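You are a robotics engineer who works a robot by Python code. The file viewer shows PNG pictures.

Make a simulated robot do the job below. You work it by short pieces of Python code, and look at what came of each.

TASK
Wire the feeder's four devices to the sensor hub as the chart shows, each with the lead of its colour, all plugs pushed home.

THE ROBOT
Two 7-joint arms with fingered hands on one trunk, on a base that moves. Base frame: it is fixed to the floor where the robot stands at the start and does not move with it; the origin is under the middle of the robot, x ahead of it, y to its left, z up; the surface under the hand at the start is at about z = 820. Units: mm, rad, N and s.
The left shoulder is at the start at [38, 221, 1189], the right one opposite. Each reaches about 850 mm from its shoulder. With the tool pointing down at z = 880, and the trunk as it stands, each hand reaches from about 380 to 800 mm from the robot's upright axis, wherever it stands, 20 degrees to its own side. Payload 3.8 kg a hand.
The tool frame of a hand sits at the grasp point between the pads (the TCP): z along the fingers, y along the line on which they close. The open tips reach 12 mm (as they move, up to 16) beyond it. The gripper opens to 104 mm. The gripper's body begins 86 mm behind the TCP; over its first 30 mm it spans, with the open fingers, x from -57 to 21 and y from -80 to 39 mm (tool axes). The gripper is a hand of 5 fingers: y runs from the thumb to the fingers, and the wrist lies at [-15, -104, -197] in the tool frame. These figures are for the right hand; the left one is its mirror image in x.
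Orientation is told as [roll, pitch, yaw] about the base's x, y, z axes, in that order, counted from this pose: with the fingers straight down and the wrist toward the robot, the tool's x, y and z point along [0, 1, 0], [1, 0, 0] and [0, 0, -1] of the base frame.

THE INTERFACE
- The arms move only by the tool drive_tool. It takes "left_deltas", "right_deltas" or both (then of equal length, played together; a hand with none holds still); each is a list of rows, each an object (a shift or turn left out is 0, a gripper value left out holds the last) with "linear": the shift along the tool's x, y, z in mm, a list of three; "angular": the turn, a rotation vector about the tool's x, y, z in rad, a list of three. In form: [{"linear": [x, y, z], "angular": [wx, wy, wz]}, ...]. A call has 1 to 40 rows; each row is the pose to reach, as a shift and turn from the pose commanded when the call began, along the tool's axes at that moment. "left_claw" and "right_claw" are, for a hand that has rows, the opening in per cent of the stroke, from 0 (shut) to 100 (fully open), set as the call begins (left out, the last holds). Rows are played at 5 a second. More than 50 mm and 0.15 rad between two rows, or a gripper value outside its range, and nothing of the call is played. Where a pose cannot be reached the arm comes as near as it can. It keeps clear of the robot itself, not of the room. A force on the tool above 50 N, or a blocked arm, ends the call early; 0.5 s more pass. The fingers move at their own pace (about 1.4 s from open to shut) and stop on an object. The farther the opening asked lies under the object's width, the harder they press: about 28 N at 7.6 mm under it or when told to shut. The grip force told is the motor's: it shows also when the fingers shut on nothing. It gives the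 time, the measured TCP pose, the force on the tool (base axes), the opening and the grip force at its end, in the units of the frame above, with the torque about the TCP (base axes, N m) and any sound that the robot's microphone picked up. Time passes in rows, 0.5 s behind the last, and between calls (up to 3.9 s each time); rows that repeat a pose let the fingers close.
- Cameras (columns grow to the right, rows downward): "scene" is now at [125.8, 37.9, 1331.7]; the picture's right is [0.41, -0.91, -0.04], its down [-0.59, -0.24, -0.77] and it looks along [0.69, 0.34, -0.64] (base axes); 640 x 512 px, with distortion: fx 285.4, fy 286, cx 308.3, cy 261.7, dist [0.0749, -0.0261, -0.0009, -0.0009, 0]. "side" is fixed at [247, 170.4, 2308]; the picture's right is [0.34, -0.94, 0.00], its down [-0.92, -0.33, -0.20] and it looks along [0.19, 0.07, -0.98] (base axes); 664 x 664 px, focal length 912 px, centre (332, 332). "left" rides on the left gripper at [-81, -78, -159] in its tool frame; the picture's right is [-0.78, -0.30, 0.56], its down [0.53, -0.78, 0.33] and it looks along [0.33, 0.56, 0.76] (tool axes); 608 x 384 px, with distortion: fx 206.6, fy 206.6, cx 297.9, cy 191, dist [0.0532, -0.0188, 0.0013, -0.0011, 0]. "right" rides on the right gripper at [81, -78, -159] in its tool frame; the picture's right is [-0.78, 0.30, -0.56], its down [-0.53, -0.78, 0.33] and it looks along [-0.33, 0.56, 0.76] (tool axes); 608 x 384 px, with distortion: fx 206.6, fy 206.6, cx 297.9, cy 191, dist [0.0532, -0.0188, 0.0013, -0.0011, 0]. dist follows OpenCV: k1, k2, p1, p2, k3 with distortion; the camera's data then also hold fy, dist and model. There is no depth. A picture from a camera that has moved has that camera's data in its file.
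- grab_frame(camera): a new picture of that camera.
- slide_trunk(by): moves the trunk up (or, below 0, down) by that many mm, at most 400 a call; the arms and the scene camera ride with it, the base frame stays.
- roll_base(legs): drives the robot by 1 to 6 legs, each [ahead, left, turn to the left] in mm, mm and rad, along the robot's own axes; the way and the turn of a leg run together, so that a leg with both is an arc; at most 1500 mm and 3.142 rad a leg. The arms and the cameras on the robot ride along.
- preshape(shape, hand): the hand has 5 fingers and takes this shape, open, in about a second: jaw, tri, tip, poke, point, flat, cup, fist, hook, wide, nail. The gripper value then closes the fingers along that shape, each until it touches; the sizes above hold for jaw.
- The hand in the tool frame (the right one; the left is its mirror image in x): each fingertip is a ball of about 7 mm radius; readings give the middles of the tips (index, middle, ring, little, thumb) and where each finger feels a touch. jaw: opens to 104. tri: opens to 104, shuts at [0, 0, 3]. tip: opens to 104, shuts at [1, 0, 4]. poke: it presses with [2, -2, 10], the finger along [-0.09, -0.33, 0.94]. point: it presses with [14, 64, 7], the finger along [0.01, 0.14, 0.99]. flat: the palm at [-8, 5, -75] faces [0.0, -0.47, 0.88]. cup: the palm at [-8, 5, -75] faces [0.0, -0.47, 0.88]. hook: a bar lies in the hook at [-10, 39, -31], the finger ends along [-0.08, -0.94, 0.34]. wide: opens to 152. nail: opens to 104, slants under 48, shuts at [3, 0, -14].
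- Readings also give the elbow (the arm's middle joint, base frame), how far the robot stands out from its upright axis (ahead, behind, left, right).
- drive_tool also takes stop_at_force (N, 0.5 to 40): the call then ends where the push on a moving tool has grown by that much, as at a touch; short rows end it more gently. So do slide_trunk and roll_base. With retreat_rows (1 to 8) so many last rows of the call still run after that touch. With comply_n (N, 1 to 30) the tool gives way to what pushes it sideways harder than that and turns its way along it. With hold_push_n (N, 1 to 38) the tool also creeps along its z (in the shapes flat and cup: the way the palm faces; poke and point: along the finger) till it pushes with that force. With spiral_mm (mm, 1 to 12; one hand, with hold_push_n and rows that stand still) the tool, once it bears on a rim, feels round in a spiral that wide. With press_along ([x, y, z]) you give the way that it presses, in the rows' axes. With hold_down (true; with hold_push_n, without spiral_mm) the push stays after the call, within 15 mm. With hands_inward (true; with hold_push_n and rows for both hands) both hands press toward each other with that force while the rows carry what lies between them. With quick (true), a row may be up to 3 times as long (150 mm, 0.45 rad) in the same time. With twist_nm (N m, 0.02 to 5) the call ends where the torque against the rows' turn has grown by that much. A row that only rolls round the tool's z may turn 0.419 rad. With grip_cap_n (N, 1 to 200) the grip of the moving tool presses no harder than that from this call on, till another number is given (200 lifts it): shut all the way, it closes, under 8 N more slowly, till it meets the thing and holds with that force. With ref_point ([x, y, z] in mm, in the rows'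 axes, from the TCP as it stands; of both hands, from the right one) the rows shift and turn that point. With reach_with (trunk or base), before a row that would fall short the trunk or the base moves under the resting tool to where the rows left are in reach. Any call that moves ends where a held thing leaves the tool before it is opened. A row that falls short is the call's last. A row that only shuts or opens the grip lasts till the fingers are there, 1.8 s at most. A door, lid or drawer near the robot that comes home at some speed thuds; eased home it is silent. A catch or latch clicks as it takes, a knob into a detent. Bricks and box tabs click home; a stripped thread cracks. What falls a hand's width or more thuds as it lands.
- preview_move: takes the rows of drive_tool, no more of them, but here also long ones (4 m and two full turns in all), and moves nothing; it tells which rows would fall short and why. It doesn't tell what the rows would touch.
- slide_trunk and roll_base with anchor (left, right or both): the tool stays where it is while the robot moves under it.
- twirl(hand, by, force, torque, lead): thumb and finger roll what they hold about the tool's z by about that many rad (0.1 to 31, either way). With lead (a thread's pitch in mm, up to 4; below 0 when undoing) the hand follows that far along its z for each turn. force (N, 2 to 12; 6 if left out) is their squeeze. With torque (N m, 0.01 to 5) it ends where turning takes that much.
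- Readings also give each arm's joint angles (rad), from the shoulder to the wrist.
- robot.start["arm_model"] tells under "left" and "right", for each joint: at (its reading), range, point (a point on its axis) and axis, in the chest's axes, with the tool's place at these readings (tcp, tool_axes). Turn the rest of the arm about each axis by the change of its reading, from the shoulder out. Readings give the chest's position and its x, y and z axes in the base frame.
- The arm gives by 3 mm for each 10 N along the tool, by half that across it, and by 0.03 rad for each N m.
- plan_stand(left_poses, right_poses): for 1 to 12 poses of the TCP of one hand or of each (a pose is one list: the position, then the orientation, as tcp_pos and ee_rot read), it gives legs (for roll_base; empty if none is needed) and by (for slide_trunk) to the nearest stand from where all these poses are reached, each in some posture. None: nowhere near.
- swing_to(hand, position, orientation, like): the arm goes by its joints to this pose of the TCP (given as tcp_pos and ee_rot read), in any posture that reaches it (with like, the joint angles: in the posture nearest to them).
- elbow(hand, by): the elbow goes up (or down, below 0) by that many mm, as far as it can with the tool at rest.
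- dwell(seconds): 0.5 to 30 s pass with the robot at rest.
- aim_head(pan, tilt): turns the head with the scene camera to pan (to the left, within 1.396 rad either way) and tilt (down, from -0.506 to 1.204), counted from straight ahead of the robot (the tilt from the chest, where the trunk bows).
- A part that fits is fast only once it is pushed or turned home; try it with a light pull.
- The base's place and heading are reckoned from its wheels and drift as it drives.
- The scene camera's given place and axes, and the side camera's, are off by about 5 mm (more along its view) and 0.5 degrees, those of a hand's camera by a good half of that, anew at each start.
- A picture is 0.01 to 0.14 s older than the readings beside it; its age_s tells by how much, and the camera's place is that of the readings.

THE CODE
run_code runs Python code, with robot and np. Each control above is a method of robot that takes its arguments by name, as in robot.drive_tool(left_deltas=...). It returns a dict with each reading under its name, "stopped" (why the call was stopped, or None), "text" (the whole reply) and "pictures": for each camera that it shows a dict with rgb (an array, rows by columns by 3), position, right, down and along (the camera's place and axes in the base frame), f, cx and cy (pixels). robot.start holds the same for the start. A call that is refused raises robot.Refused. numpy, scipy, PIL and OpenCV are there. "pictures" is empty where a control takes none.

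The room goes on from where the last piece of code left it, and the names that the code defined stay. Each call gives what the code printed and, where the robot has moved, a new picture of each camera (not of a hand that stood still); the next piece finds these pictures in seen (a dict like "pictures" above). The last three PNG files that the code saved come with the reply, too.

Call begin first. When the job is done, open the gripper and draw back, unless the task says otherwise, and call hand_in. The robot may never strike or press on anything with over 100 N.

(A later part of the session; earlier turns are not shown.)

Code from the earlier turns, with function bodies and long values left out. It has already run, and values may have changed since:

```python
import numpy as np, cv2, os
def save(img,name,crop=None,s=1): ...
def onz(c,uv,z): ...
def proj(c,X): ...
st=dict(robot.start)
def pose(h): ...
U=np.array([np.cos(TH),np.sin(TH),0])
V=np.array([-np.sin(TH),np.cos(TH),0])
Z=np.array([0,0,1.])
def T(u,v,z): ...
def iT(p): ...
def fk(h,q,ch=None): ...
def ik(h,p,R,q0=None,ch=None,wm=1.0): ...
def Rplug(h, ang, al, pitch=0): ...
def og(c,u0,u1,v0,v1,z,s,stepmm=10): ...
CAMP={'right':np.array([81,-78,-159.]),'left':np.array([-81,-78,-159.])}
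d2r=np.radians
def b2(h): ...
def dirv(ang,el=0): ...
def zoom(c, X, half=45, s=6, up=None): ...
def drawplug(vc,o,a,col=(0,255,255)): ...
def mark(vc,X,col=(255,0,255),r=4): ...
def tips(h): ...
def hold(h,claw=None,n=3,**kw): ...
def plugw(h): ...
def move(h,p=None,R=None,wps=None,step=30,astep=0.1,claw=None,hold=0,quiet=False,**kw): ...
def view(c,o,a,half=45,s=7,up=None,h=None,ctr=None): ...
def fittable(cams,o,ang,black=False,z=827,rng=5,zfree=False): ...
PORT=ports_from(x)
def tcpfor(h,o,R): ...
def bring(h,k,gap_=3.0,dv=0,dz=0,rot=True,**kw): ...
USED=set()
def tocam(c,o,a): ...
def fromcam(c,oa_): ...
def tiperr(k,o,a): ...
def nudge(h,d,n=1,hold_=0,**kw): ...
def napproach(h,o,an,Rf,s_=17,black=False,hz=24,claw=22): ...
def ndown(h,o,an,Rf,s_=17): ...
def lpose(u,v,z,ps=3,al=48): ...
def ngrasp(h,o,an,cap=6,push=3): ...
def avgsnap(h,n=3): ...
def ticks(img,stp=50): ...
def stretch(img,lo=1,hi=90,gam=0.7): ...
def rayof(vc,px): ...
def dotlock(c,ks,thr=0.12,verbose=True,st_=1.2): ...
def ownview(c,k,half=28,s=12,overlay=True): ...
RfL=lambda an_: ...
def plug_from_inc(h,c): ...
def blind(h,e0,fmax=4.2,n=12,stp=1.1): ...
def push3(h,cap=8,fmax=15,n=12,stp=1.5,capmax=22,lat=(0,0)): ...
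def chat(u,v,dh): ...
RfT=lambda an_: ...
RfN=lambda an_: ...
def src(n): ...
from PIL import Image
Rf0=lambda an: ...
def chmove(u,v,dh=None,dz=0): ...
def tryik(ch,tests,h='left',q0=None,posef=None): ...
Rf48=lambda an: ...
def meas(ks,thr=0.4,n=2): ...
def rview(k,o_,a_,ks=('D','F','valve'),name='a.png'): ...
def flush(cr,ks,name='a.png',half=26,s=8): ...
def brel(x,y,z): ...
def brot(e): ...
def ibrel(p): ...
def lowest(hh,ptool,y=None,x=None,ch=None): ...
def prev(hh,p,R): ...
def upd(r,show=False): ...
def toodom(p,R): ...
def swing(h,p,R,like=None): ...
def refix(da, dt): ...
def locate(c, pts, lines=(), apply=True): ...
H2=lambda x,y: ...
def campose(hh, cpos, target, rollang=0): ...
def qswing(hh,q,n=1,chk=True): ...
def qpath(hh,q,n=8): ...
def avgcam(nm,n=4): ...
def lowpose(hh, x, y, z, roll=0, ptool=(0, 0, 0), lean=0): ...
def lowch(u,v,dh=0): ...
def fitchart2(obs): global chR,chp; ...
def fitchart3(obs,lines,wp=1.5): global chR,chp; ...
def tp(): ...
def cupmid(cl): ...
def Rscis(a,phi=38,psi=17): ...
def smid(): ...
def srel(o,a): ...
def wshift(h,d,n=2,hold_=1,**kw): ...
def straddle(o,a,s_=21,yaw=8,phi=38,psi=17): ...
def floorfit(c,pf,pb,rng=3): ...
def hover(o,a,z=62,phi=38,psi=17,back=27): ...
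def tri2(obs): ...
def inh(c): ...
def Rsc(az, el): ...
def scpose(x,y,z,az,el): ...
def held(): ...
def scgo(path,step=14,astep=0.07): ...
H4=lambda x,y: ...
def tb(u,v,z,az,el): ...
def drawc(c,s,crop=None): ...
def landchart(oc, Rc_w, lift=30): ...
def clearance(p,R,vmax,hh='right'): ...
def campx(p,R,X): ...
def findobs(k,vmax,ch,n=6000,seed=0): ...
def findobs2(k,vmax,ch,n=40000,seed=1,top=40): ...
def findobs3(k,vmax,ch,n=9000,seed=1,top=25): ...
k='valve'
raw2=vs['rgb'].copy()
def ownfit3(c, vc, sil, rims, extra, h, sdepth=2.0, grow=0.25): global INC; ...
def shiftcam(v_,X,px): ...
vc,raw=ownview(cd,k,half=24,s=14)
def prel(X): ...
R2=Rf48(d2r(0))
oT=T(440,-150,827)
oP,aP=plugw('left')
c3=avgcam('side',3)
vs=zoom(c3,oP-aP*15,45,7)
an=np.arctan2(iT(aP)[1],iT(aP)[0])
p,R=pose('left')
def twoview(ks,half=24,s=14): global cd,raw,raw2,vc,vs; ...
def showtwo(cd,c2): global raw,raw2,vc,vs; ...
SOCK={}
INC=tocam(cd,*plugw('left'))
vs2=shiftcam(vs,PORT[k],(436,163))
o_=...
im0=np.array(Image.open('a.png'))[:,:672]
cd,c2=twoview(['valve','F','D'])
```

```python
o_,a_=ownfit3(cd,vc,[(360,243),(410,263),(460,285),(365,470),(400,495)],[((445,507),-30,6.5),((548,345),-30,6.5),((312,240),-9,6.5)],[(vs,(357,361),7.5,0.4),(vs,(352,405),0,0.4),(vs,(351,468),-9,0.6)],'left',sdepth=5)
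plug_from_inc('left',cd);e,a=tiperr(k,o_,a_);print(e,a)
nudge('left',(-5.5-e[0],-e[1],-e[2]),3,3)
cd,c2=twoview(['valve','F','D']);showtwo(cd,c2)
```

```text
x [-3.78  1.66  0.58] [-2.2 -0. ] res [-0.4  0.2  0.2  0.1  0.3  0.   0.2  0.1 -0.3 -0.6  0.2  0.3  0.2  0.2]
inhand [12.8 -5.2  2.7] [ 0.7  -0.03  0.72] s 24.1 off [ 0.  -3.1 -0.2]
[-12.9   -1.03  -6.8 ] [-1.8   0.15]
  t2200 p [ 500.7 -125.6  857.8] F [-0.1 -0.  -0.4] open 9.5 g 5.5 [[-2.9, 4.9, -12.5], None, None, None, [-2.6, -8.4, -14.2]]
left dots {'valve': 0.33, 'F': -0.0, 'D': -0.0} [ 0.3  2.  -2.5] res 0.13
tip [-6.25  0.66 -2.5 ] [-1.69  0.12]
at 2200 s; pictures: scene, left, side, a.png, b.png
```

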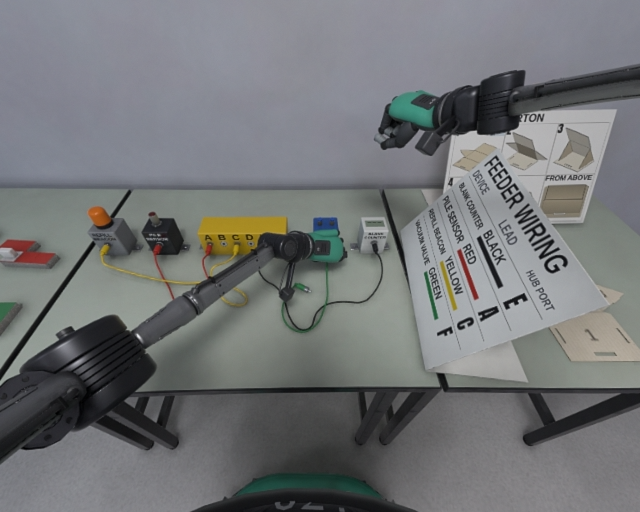

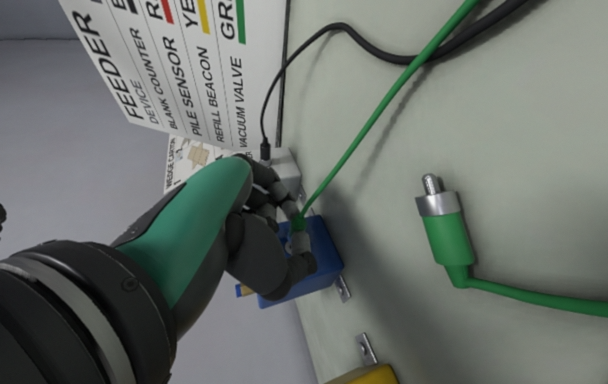

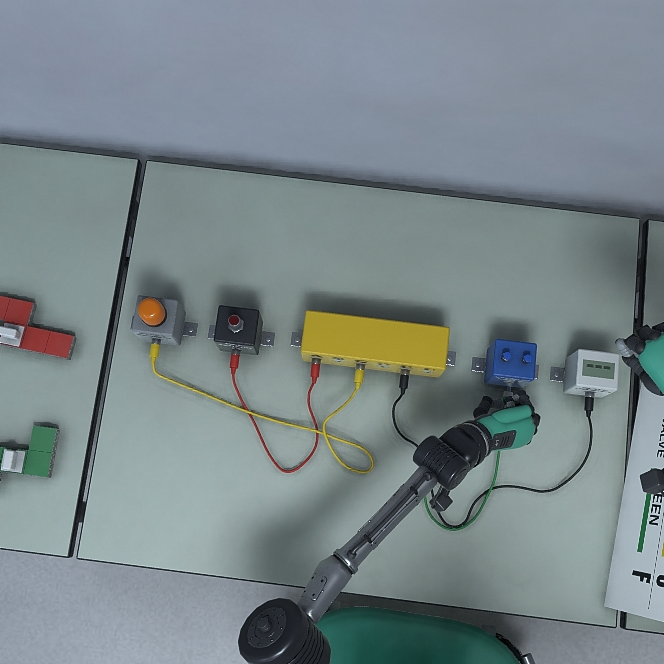

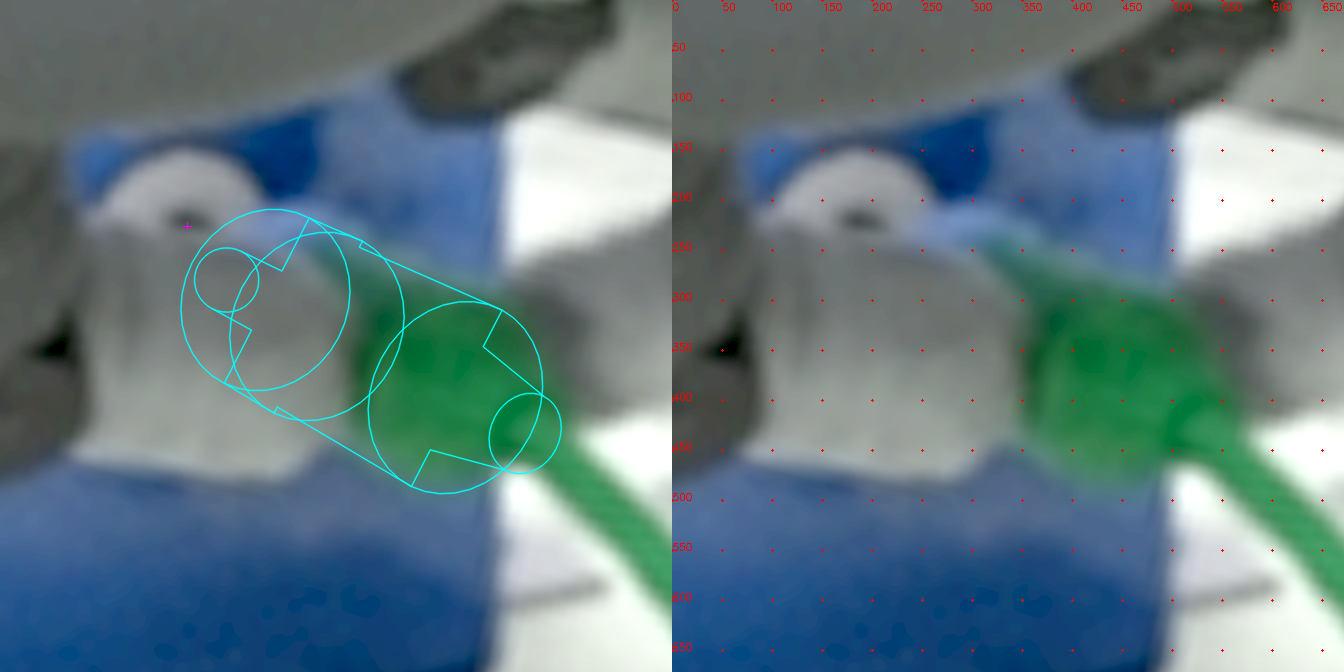

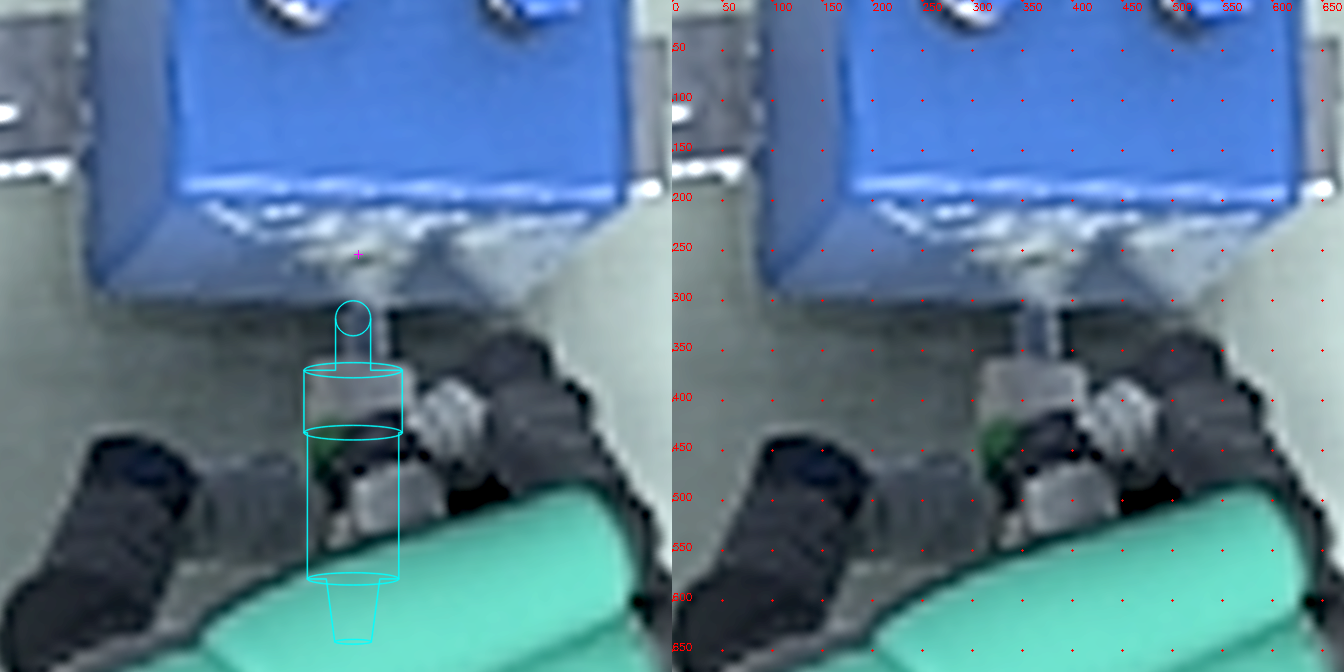

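```python
def manlock(c,vc,px,X):
    # shift the camera (and the zoom view) so that X falls on that pixel
    d=rayof(vc,px);w=X-vc['position'];sh=w-d*(w@d)
    c=dict(c);vc=dict(vc);c['position']=c['position']+sh;vc['position']=vc['position']+sh;return c,vc
cd2,vcm=manlock(cd,vc,(183,239),PORT[k])
o_,a_=ownfit3(cd2,vcm,[(360,233),(410,254),(460,276),(360,458),(395,480)],[((437,490),-30,6.5),((545,338),-30,6.5),((312,238),-9,6.5)],[(vs,(366,316),7.5,0.5),(vs,(362,362),0,0.4),(vs,(360,421),-9,0.6)],'left',sdepth=5)
plug_from_inc('left',cd2);e,a=tiperr(k,o_,a_);print(e,a)
```

```text
x [ 0.75 -0.8  -0.03] [-0.7 -0.9] res [-0.1  0.4  0.3  0.3  0.4  0.   0.3  0.1 -0.2 -0.4  0.1  0.2  0.2  0.4]
inhand [11.1 -5.8  3.6] [ 0.68 -0.02  0.73] s 23.6 off [-1.  -4.   0.8]
[-5.48 -0.87 -1.96] [-2.41 -0.78]
at 2200 s; pictures: none, as the robot has not moved
```

```python
nudge('left',(2.5,0.7,1.5),2,2)
d,F=blind('left',-3.0,3.6)
print(d,F)
cd=avgsnap('left',3);c2=avgcam('side',4);showtwo(cd,c2)
```

```text
t2201 p [ 503.5 -122.3  859.4] F [-0.   0.2 -0.2] open 9.5 g 5.2 [[-2.6, 6.4, -12.6], None, None, None, [-2.6, -8.7, -13.8]]
  t2202 p [ 505.2 -122.9  859.2] F [-0.3 -0.4 -0.1] open 9.5 g 5.5 [[-3.1, 6.0, -12.3], None, None, None, [-2.4, -8.3, -14.4]]
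  t2202 p [ 505.2 -123.6  859.6] F [ 0.7 -0.7 -0.2] open 9.5 g 5.3 [[-3.4, 5.9, -12.2], None, None, None, [-3.6, -7.8, -14.3]]
  t2203 p [ 507.7 -122.3  859.4] F [-0.1  0.2 -0.1] open 8.9 g 5.4 [[-2.8, 5.6, -13.1], None, None, None, [-3.5, -7.8, -13.1]]
  t2204 p [ 507.  -122.4  859.7] F [-1.4  0.4 -0.5] open 8.4 g 6.1 [[-3.1, 6.2, -13.3], None, None, None, [-1.5, -8.1, -12.0]]
   contact at about 0.7
  t2205 p [ 507.7 -123.1  858.6] F [-1.6  0.2  0.2] open 8.6 g 5.5 [[-2.4, 5.6, -12.4], None, None, None, [-1.9, -7.4, -12.9]]
  t2206 p [ 508.1 -123.6  858.3] F [-2.6  0.2 -0.4] open 8.7 g 11.8 [[-0.2, 5.9, -10.6], None, None, None, [-0.6, -8.6, -11.3]]
  t2207 p [ 511.1 -124.5  860.1] F [-3.4  0.3 -0.5] open 8.7 g 12.0 [[-1.3, 4.7, -10.0], None, None, None, [-1.5, -7.9, -11.3]]
  t2208 p [ 511.3 -124.2  860.1] F [-4.5 -0.7 -0.4] open 8.8 g 11.8 [[-0.2, 4.8, -9.8], None, None, None, [-2.2, -7.7, -10.7]]
3.5537230101510215 [-4.49 -0.66 -0.38]
tip [ 3.89 -2.46  0.36] [-2.6  -0.69]
at 2208 s; pictures: scene, left, side, a.png, b.png
```

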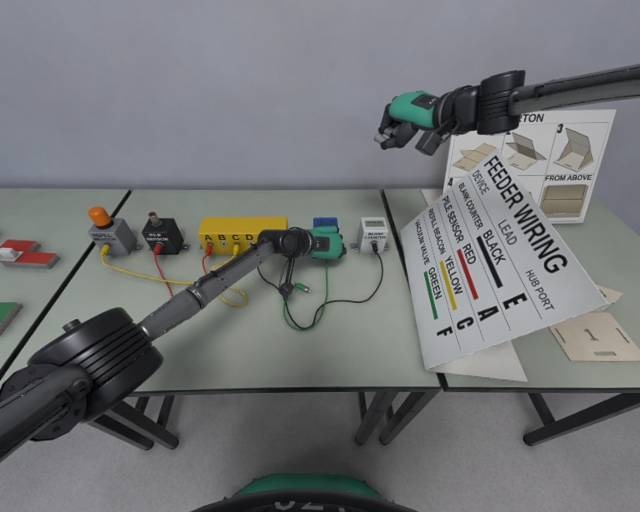

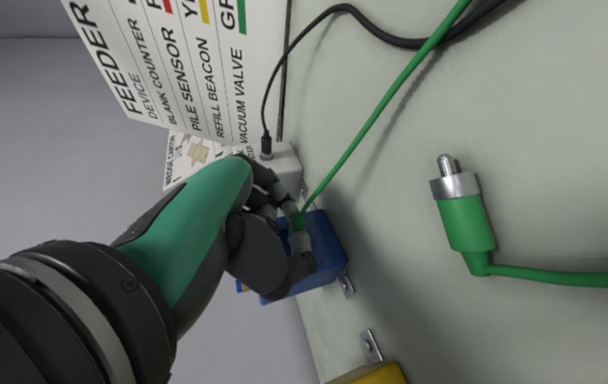

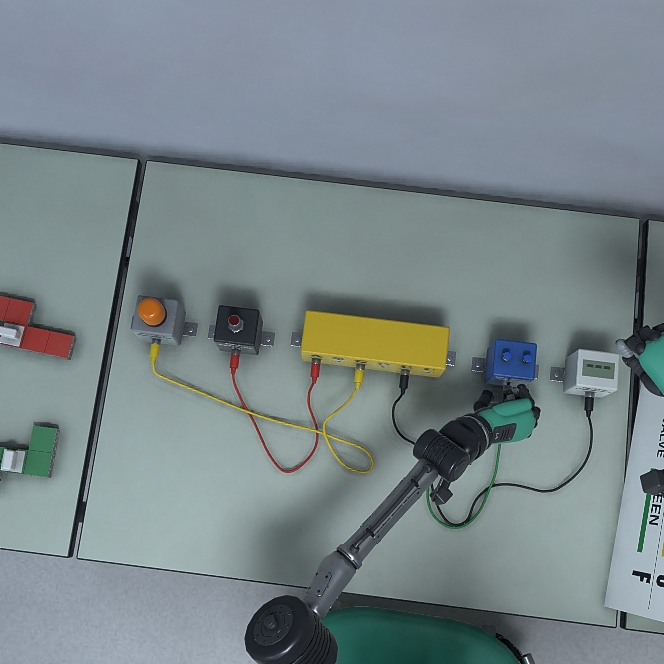

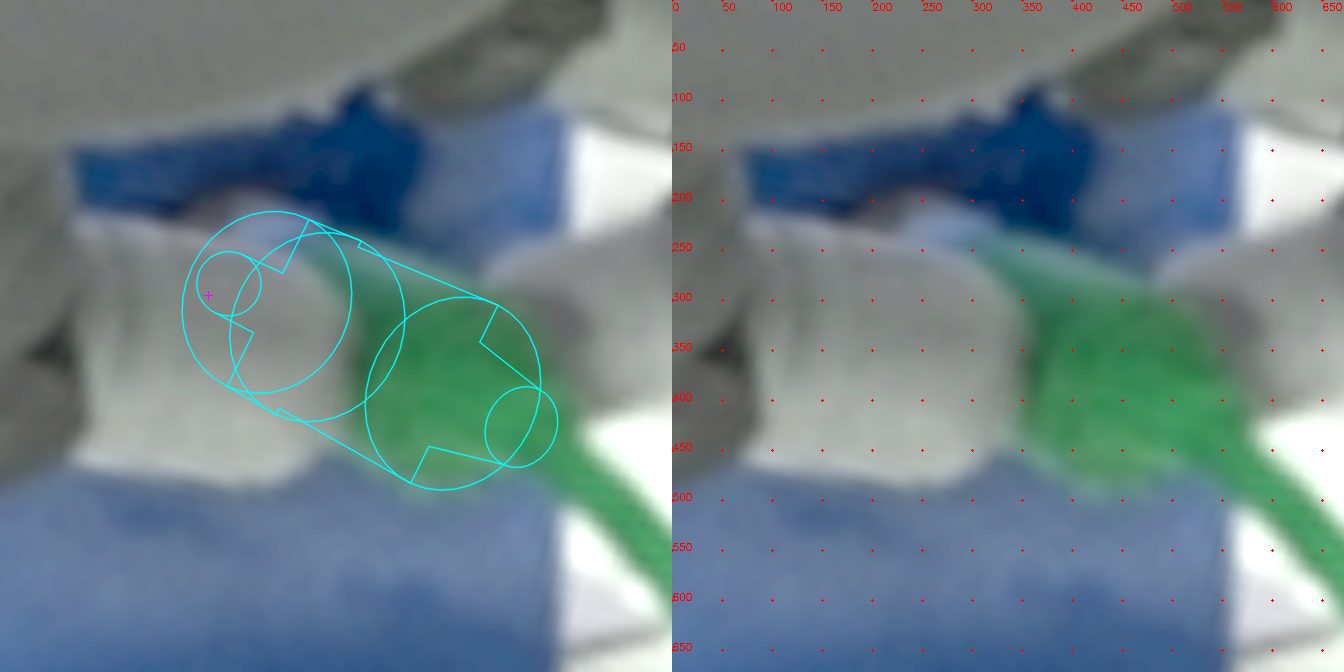

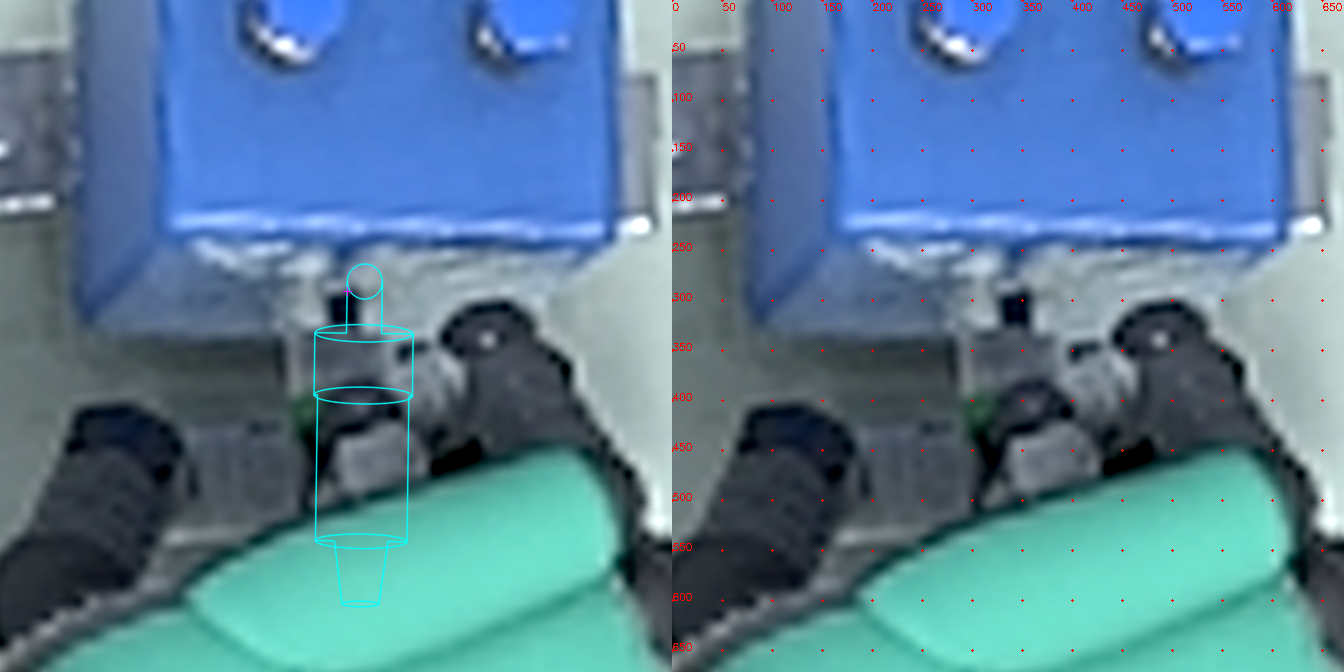

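```python
ok,F=push3('left',cap=13)
cd=avgsnap('left',3);c2=avgcam('side',4);showtwo(cd,c2)
```

```text
t2209 p [ 510.2 -123.5  859.6] F [-6.  -0.2 -0.2] open 8.8 g 12.4 [[-1.5, 5.0, -10.1], None, None, None, [-1.3, -7.9, -10.3]]
  t2209 p [ 513.9 -123.2  859.1] F [-6.5 -0.2  0.1] open 8.8 g 11.9 [[0.6, 5.4, -8.3], None, None, None, [-1.6, -7.6, -10.8]]
  t2211 p [ 514.1 -123.2  859.1] F [-7.6 -1.1 -0.4] open 8.9 g 11.7 [[-0.8, 5.6, -8.9], None, None, None, [-2.1, -8.4, -11.3]]
  t2212 p [ 516.  -122.8  858.9] F [-7.3 -0.3 -0.2] open 8.5 g 14.6 [[0.3, 5.3, -8.5], None, None, None, [-0.7, -8.1, -10.1]]
  t2212 p [ 516.1 -122.7  859.1] F [-6.3 -0.4 -0.5] open 8.5 g 14.9 [[0.2, 6.1, -9.1], None, None, None, [-1.4, -8.0, -10.0]]
  t2213 p [ 518.9 -123.5  859.1] F [-7.8  0.  -0. ] open 8.9 g 15.2 [[-0.2, 5.9, -9.3], None, None, None, [-1.0, -7.7, -10.2]]
  t2214 p [ 519.3 -123.5  859.2] F [-8.5 -0.3 -0.3] open 9.0 g 14.8 [[-0.3, 5.5, -8.6], None, None, None, [-1.0, -8.2, -11.1]]
  t2214 p [ 521.  -123.9  858.6] F [-9.5 -0.5  0.2] open 9.0 g 16.7 [[-0.3, 6.6, -9.6], None, None, None, [1.0, -8.3, -8.9]]
  ! heard: snap
  t2215 p [ 521.5 -123.   858.3] F [-9.7 -0.5  0.2] open 9.0 g 17.3 [[-0.6, 5.9, -8.9], None, None, None, [-0.1, -7.9, -9.3]]
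 push3 snap True cap 17
tip [15.19 -1.13  0.13] [-2.67 -0.96]
at 2215 s; pictures: scene, left, side, a.png, b.png
```

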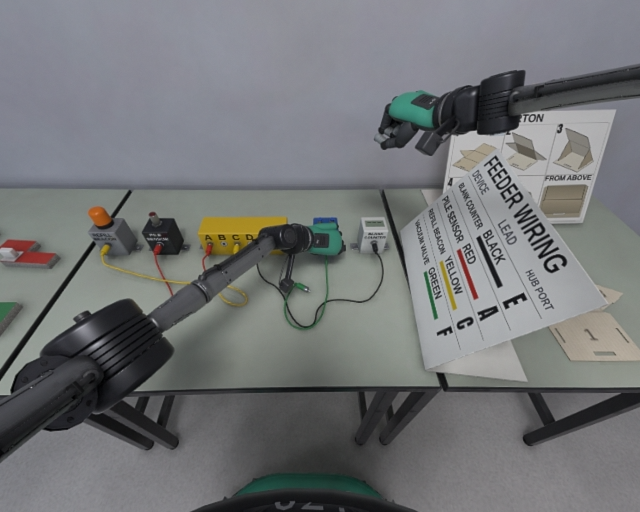

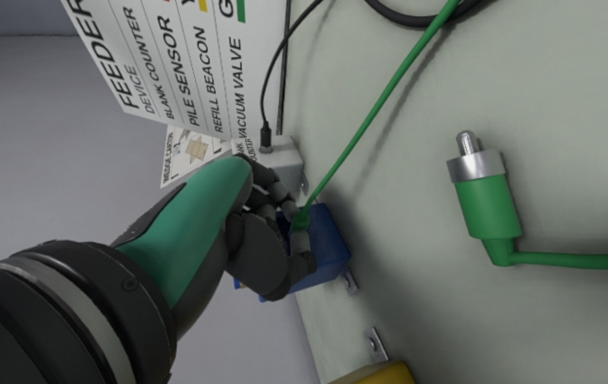

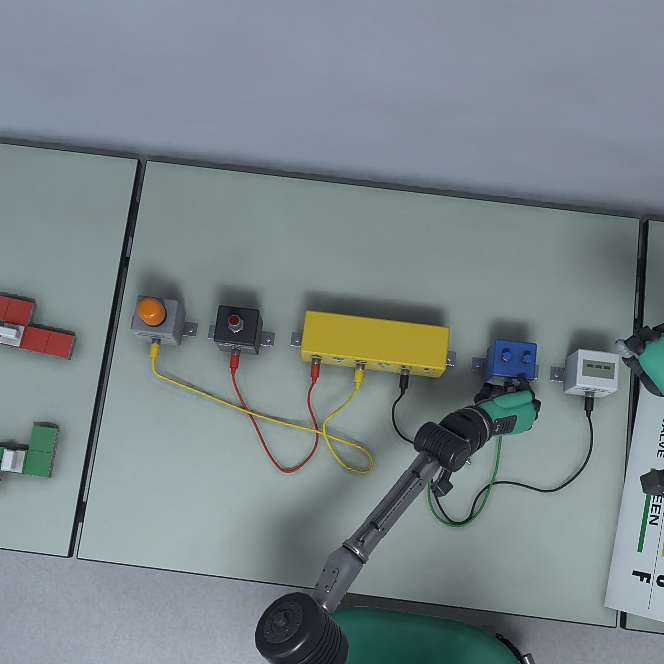

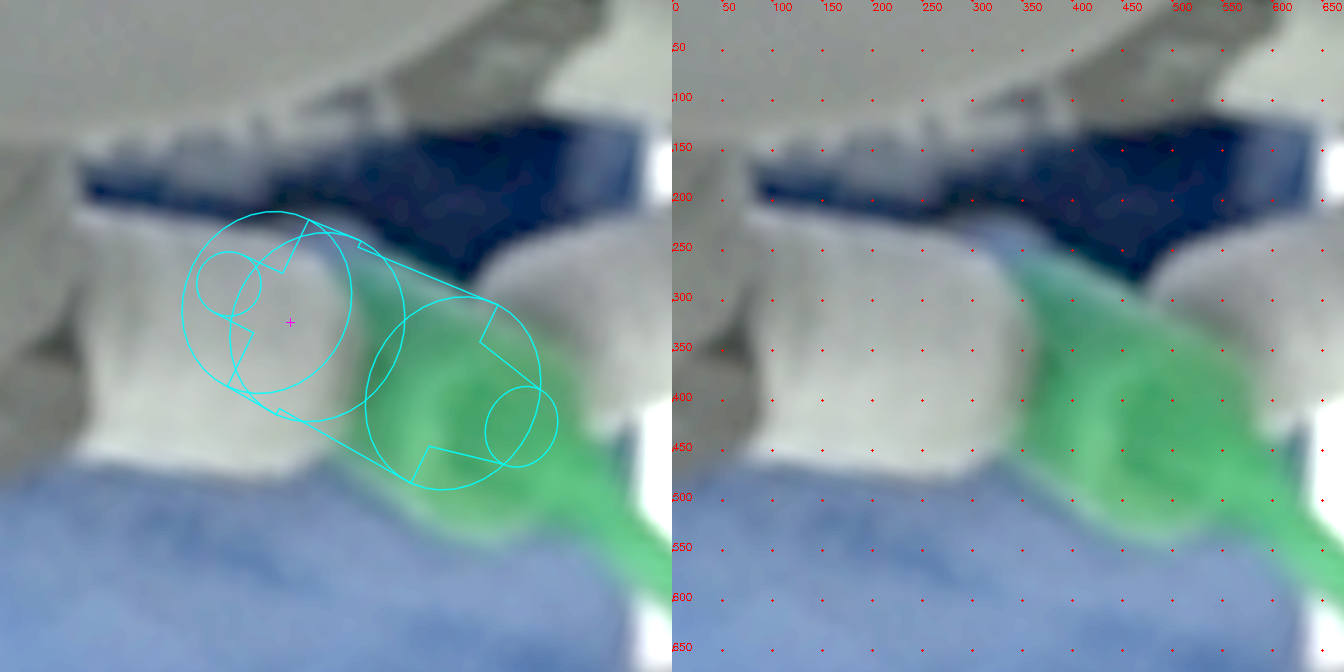

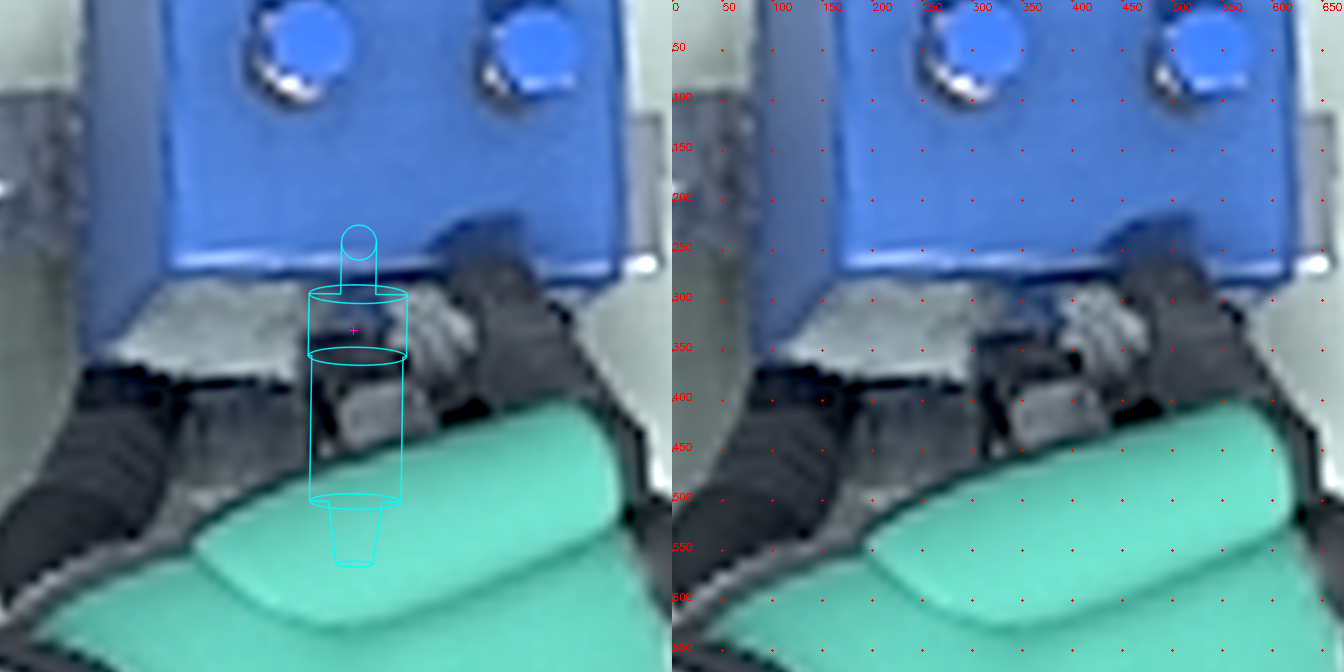

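```python
def finish(h,pull=2.5,claw=26):
    r,F=nudge(h,(0.8,0,0),1,2)
    for i in range(10):
        r,F=nudge(h,(-1.5 if F[0]<-2 else -1.0,0,0),1,2)
        if F[0]>pull:break
    print('pull',F[0])
    for i in range(4):
        if F[0]<0.8:break
        r,F=nudge(h,(1.0,0,0),1,2)
    hold(h,claw,4)
finish('left')
nudge('left',(-6,0,16),3,0);nudge('left',(-45,10,55),5,1)
cr=avgsnap('right',3);flush(cr,['valve','counter','E'])
```

```text
t2216 p [ 521.9 -123.3  858.7] F [-12.    1.2   0.1] open 9.1 g 17.2 [[0.4, 6.1, -7.9], None, None, None, [-0.4, -6.8, -8.2]]
  t2217 p [ 521.8 -123.3  858.7] F [-8.7 -0.3  1. ] open 9.0 g 16.4 [[0.3, 5.9, -8.1], None, None, None, [0.8, -7.6, -9.5]]
  t2217 p [ 521.  -123.4  859.8] F [-4.6 -1.7 -1.2] open 8.2 g 16.7 [[0.0, 5.8, -9.0], None, None, None, [-0.2, -8.0, -8.8]]
  t2218 p [ 520.8 -123.3  859.8] F [-2.1 -2.4 -0.2] open 8.2 g 16.7 [[0.0, 5.7, -9.2], None, None, None, [1.0, -7.9, -8.8]]
  t2219 p [ 520.2 -123.1  859.1] F [ 0.5 -2.1  0.2] open 8.0 g 10.9 [[0.3, 5.9, -8.2], None, None, None, [1.3, -7.9, -8.9]]
  t2220 p [ 519.8 -121.8  857.5] F [ 0.4 -0.5  0.5] open 8.0 g 8.1 [[-0.2, 5.8, -9.6], None, None, None, [0.0, -8.3, -10.8]]
  t2221 p [ 519.9 -121.9  857.9] F [ 1.3 -0.2 -0.7] open 8.3 g 7.5 [[1.2, 6.6, -9.3], None, None, None, [0.3, -7.9, -10.2]]
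  t2222 p [ 519.  -122.9  859.1] F [4.5 0.2 1. ] open 7.4 g 17.2 [[-6.9, 4.5, -10.8], None, None, None, [-2.0, -9.2, -9.4]]
pull 4.490079740832183
  t2223 p [ 517.5 -123.6  858.2] F [ 0.4 -1.9  0.6] open 8.4 g 7.9 [[0.2, 5.1, -8.7], None, None, None, [0.2, -8.1, -9.5]]
  t2226 p [ 512.7 -121.5  876. ] F [-0.2  0.2 -1.4] open 26.1 g 0.1 []
  t2228 p [ 467.1 -114.3  932.4] F [ 0.7 -0.9 -0.3] open 26.1 g 0.1 []
at 2228 s; pictures: scene, left, side, a.png
```

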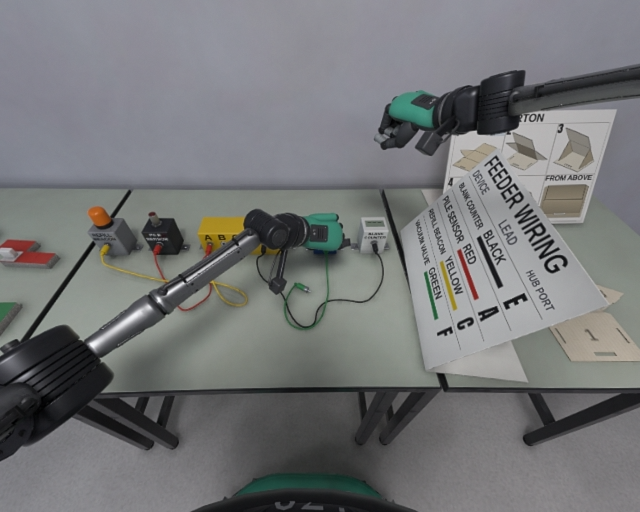

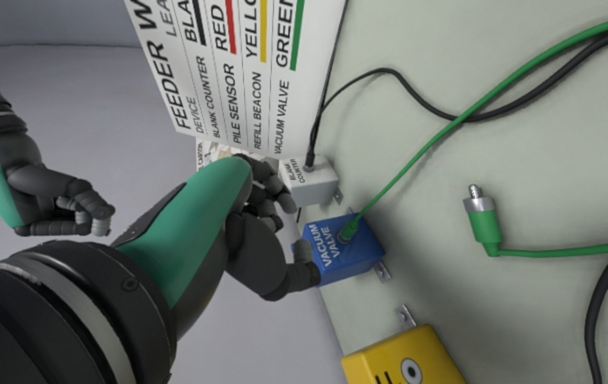

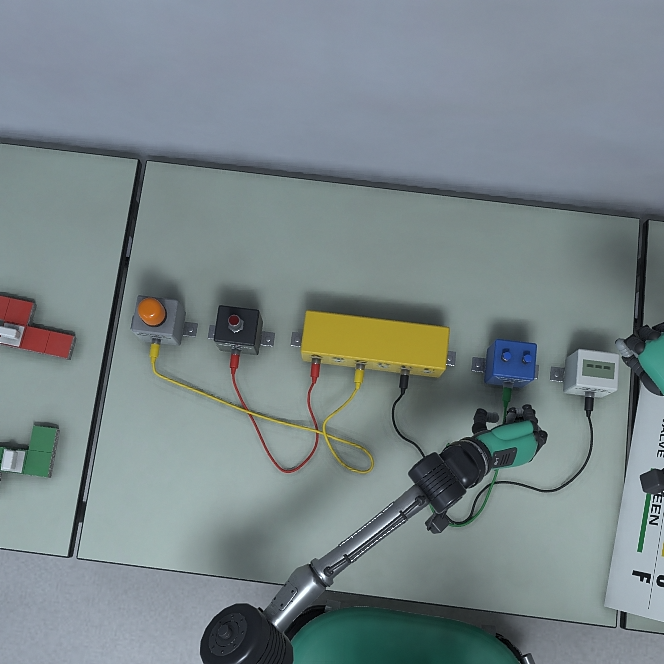

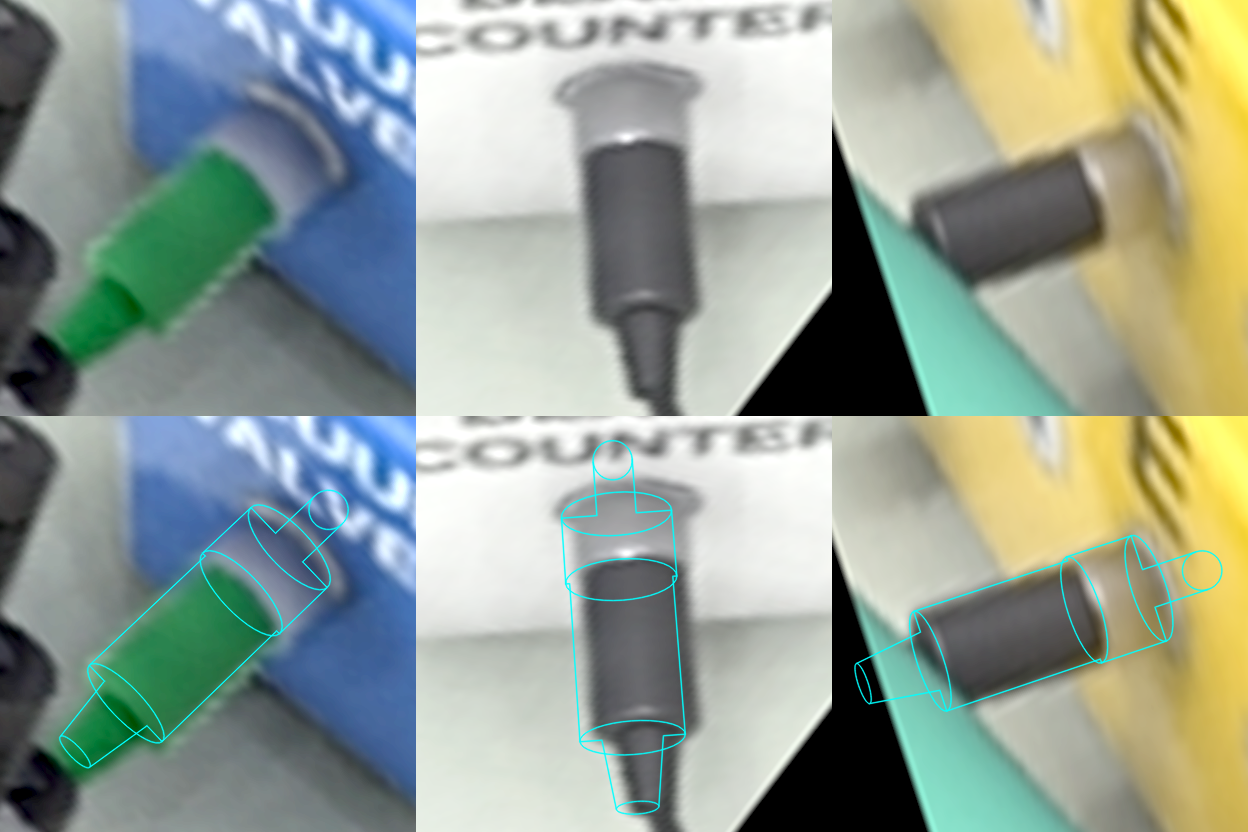

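```python
USED.add('valve');k='F'
move('left',*lpose(400,-20,950,0,10),step=20,astep=0.1,claw=60,hold=2)
c0=avgsnap('left',2);save(og(c0,260,530,-200,80,826,3.2),'a.png')
for path in ([(405,-58,900,-40,0),(405,-58,880,-80,0),(405,-58,827,-120,0)],[(405,-58,880,30,0),(405,-58,827,60,0),(420,-50,850,120,0),(435,-45,827,180,0)]):
    q=np.array(st['left_joint angles'])
    for w in path:
        p,R=lpose(*w);q,e1,e2,m=ik('left',p,R,q,wm=0.3);P=fk('left',q)[2];print(w,q.round(2),round(e1,1),round(m,2),'elb',iT(P[3]).round(),'wr',iT(P[5]).round(),'cam',iT(p+R@CAMP['left']).round())
print(iT(pose('right')[0]),iT(pose('right')[0]+pose('right')[1]@CAMP['right']))
```

```text
L t2229 p [405.  -19.4 933.2] F [ 0.1  0.1 -0.2] open 62.5 g 0.0 elb [  99.  245. 1103.] q [ 0.85  0.46 -0.81  1.36  1.32 -1.24 -1.1 ]
(405, -58, 900, -40, 0) [ 1.26 -0.11 -1.19  0.19  1.68 -1.57 -2.06] 11.1 0.16 elb [ 162.   78. 1185.] wr [ 470.   14. 1088.] cam [ 395.   52. 1045.]
(405, -58, 880, -80, 0) [ 1.25 -0.19 -1.23  0.19  1.43 -1.76 -2.6 ] 40.5 0.16 elb [ 155.   53. 1183.] wr [ 455.  -40. 1084.] cam [ 468.   33. 1025.]
(405, -58, 827, -120, 0) [ 1.24 -0.18 -1.77  0.41  1.57 -1.7  -3.  ] 55.8 0.0 elb [ 148.   55. 1165.] wr [ 410. -102. 1042.] cam [512. -29. 972.]
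(405, -58, 880, 30, 0) [ 0.82  0.39 -0.96  1.28  1.11 -0.97 -0.47] 0.0 0.8 elb [  96.  226. 1087.] wr [ 368.   41. 1063.] cam [ 298.  -30. 1025.]
(405, -58, 827, 60, 0) [ 0.68  0.36 -0.98  1.33  0.55 -0.87  0.29] 0.0 0.76 elb [  70.  215. 1057.] wr [ 323.   10. 1010.] cam [298. -87. 972.]
(420, -50, 850, 120, 0) [ 0.74  0.12 -1.01  1.22  0.01 -1.44  1.41] 0.0 0.52 elb [  90.  146. 1060.] wr [ 321.  -87. 1033.] cam [ 392. -157.  995.]
(435, -45, 827, 180, 0) [ 1.12 -0.35 -1.33  0.19  0.54 -1.53  2.25] 22.0 0.05 elb [ 124.    9. 1154.] wr [ 390. -133. 1021.] cam [ 513. -123.  972.]
[ 559.8  -237.97 1118.8 ] [ 385.69 -243.45 1205.88]
at 2229 s; pictures: scene, left, side, a.png
```

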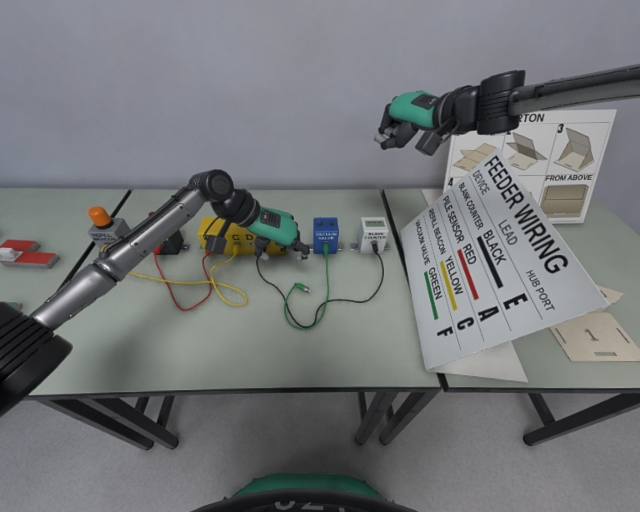

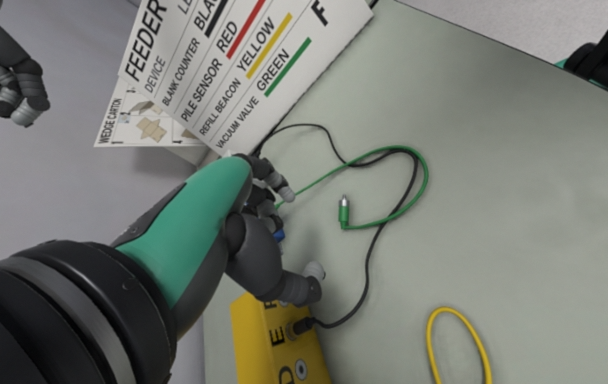

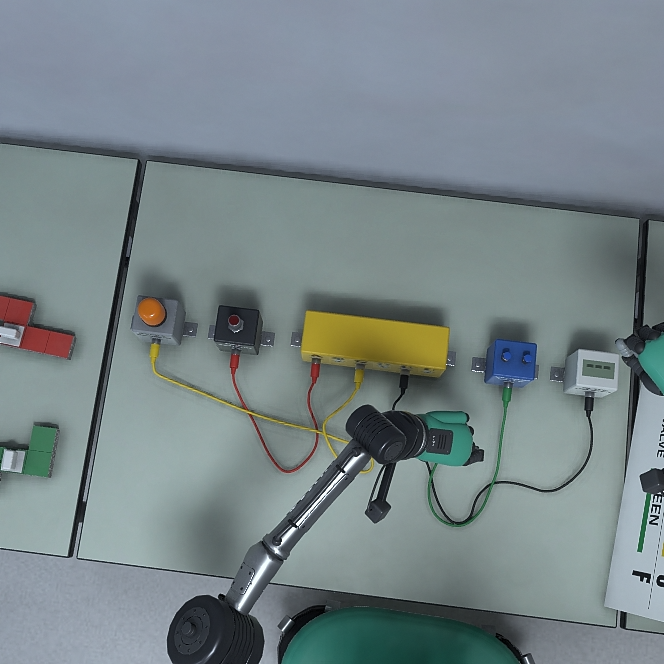

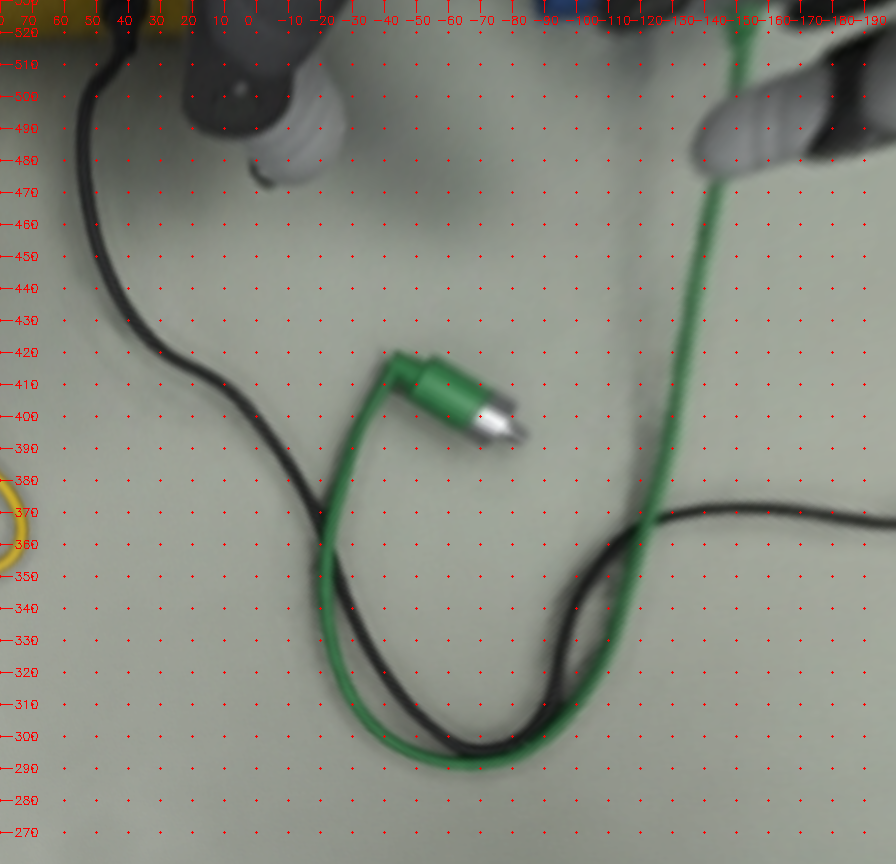

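```python
o,an=fittable([c0],T(398,-76,827),d2r(-121),rng=3)
wshift('left',Z*45,n=3)
upd(robot.slide_trunk(by=-55));print(st['chest position'])
Rfr=lambda a_:Rplug('left',a_+np.pi,0)
q=np.array(st['left_joint angles'])
for w in [(405,-58,827,60,0),(415,-48,845,120,0),(425,-40,827,172,0)]:
    p,R=lpose(*w);q,e1,e2,m=ik('left',p,R,q,wm=0.3);print(w,q.round(2),round(e1,1),round(m,2))
move('left',*lpose(405,-58,900,59,0),step=15,astep=0.1,claw=24,quiet=True)
o,an,c1=napproach('left',o,an,Rfr,s_=17,hz=26,claw=23)
o,an=fittable([c0,c1],o,an,rng=2)
c2=ndown('left',o,an,Rfr,s_=17)
save(np.hstack([view(c_,o,dirv(an),half=45,s=7,h='left')['rgb'] for c_ in (c1,c2)]),'a.png')
```

```text
fit [396.9 -75.1 827. ] ang -120.7 score 0.77 shift [-1.2   0.92  0.11]
[-117.05956819208865, -115.46271923113214, 1219.8]
(405, -58, 827, 60, 0) [ 0.62  0.34 -0.78  1.53  0.48 -1.08  0.22] 0.0 0.74
(415, -48, 845, 120, 0) [ 0.66  0.08 -0.81  1.43 -0.15 -1.59  1.24] 0.0 0.41
(425, -40, 827, 172, 0) [ 0.98 -0.2  -0.88  0.7  -0.   -1.83  2.07] 0.0 0.18
fit [396.2 -75.1 827. ] ang -119.6 score 0.72 shift [-0.95  0.16  0.37]
fit [396.5 -75.1 827. ] ang -120.4 score 0.72 shift [ 0.56 -0.08 -0.29]
STOPPED: stopped in row 10 (left hand): the force on the tool changed by as much as was asked; the commanded pose now lies on the row's line, as far along as the tool got
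L t2240 p [408.5 -57.9 813.5] F [0.5 0.2 1.8] open 22.9 g 0.0 elb [ 59. 202. 982.] q [ 0.6   0.29 -0.73  1.53  0.45 -1.11  0.17]
 touch [[-6.3, 14.7, -6.2], None, None, None, None] tips [array([424.2, -69. , 827.1]), array([391.9, -50.3, 829.1])] want [405.1 -60.4 827. ]
at 2240 s; pictures: scene, right, left, side, a.png
```

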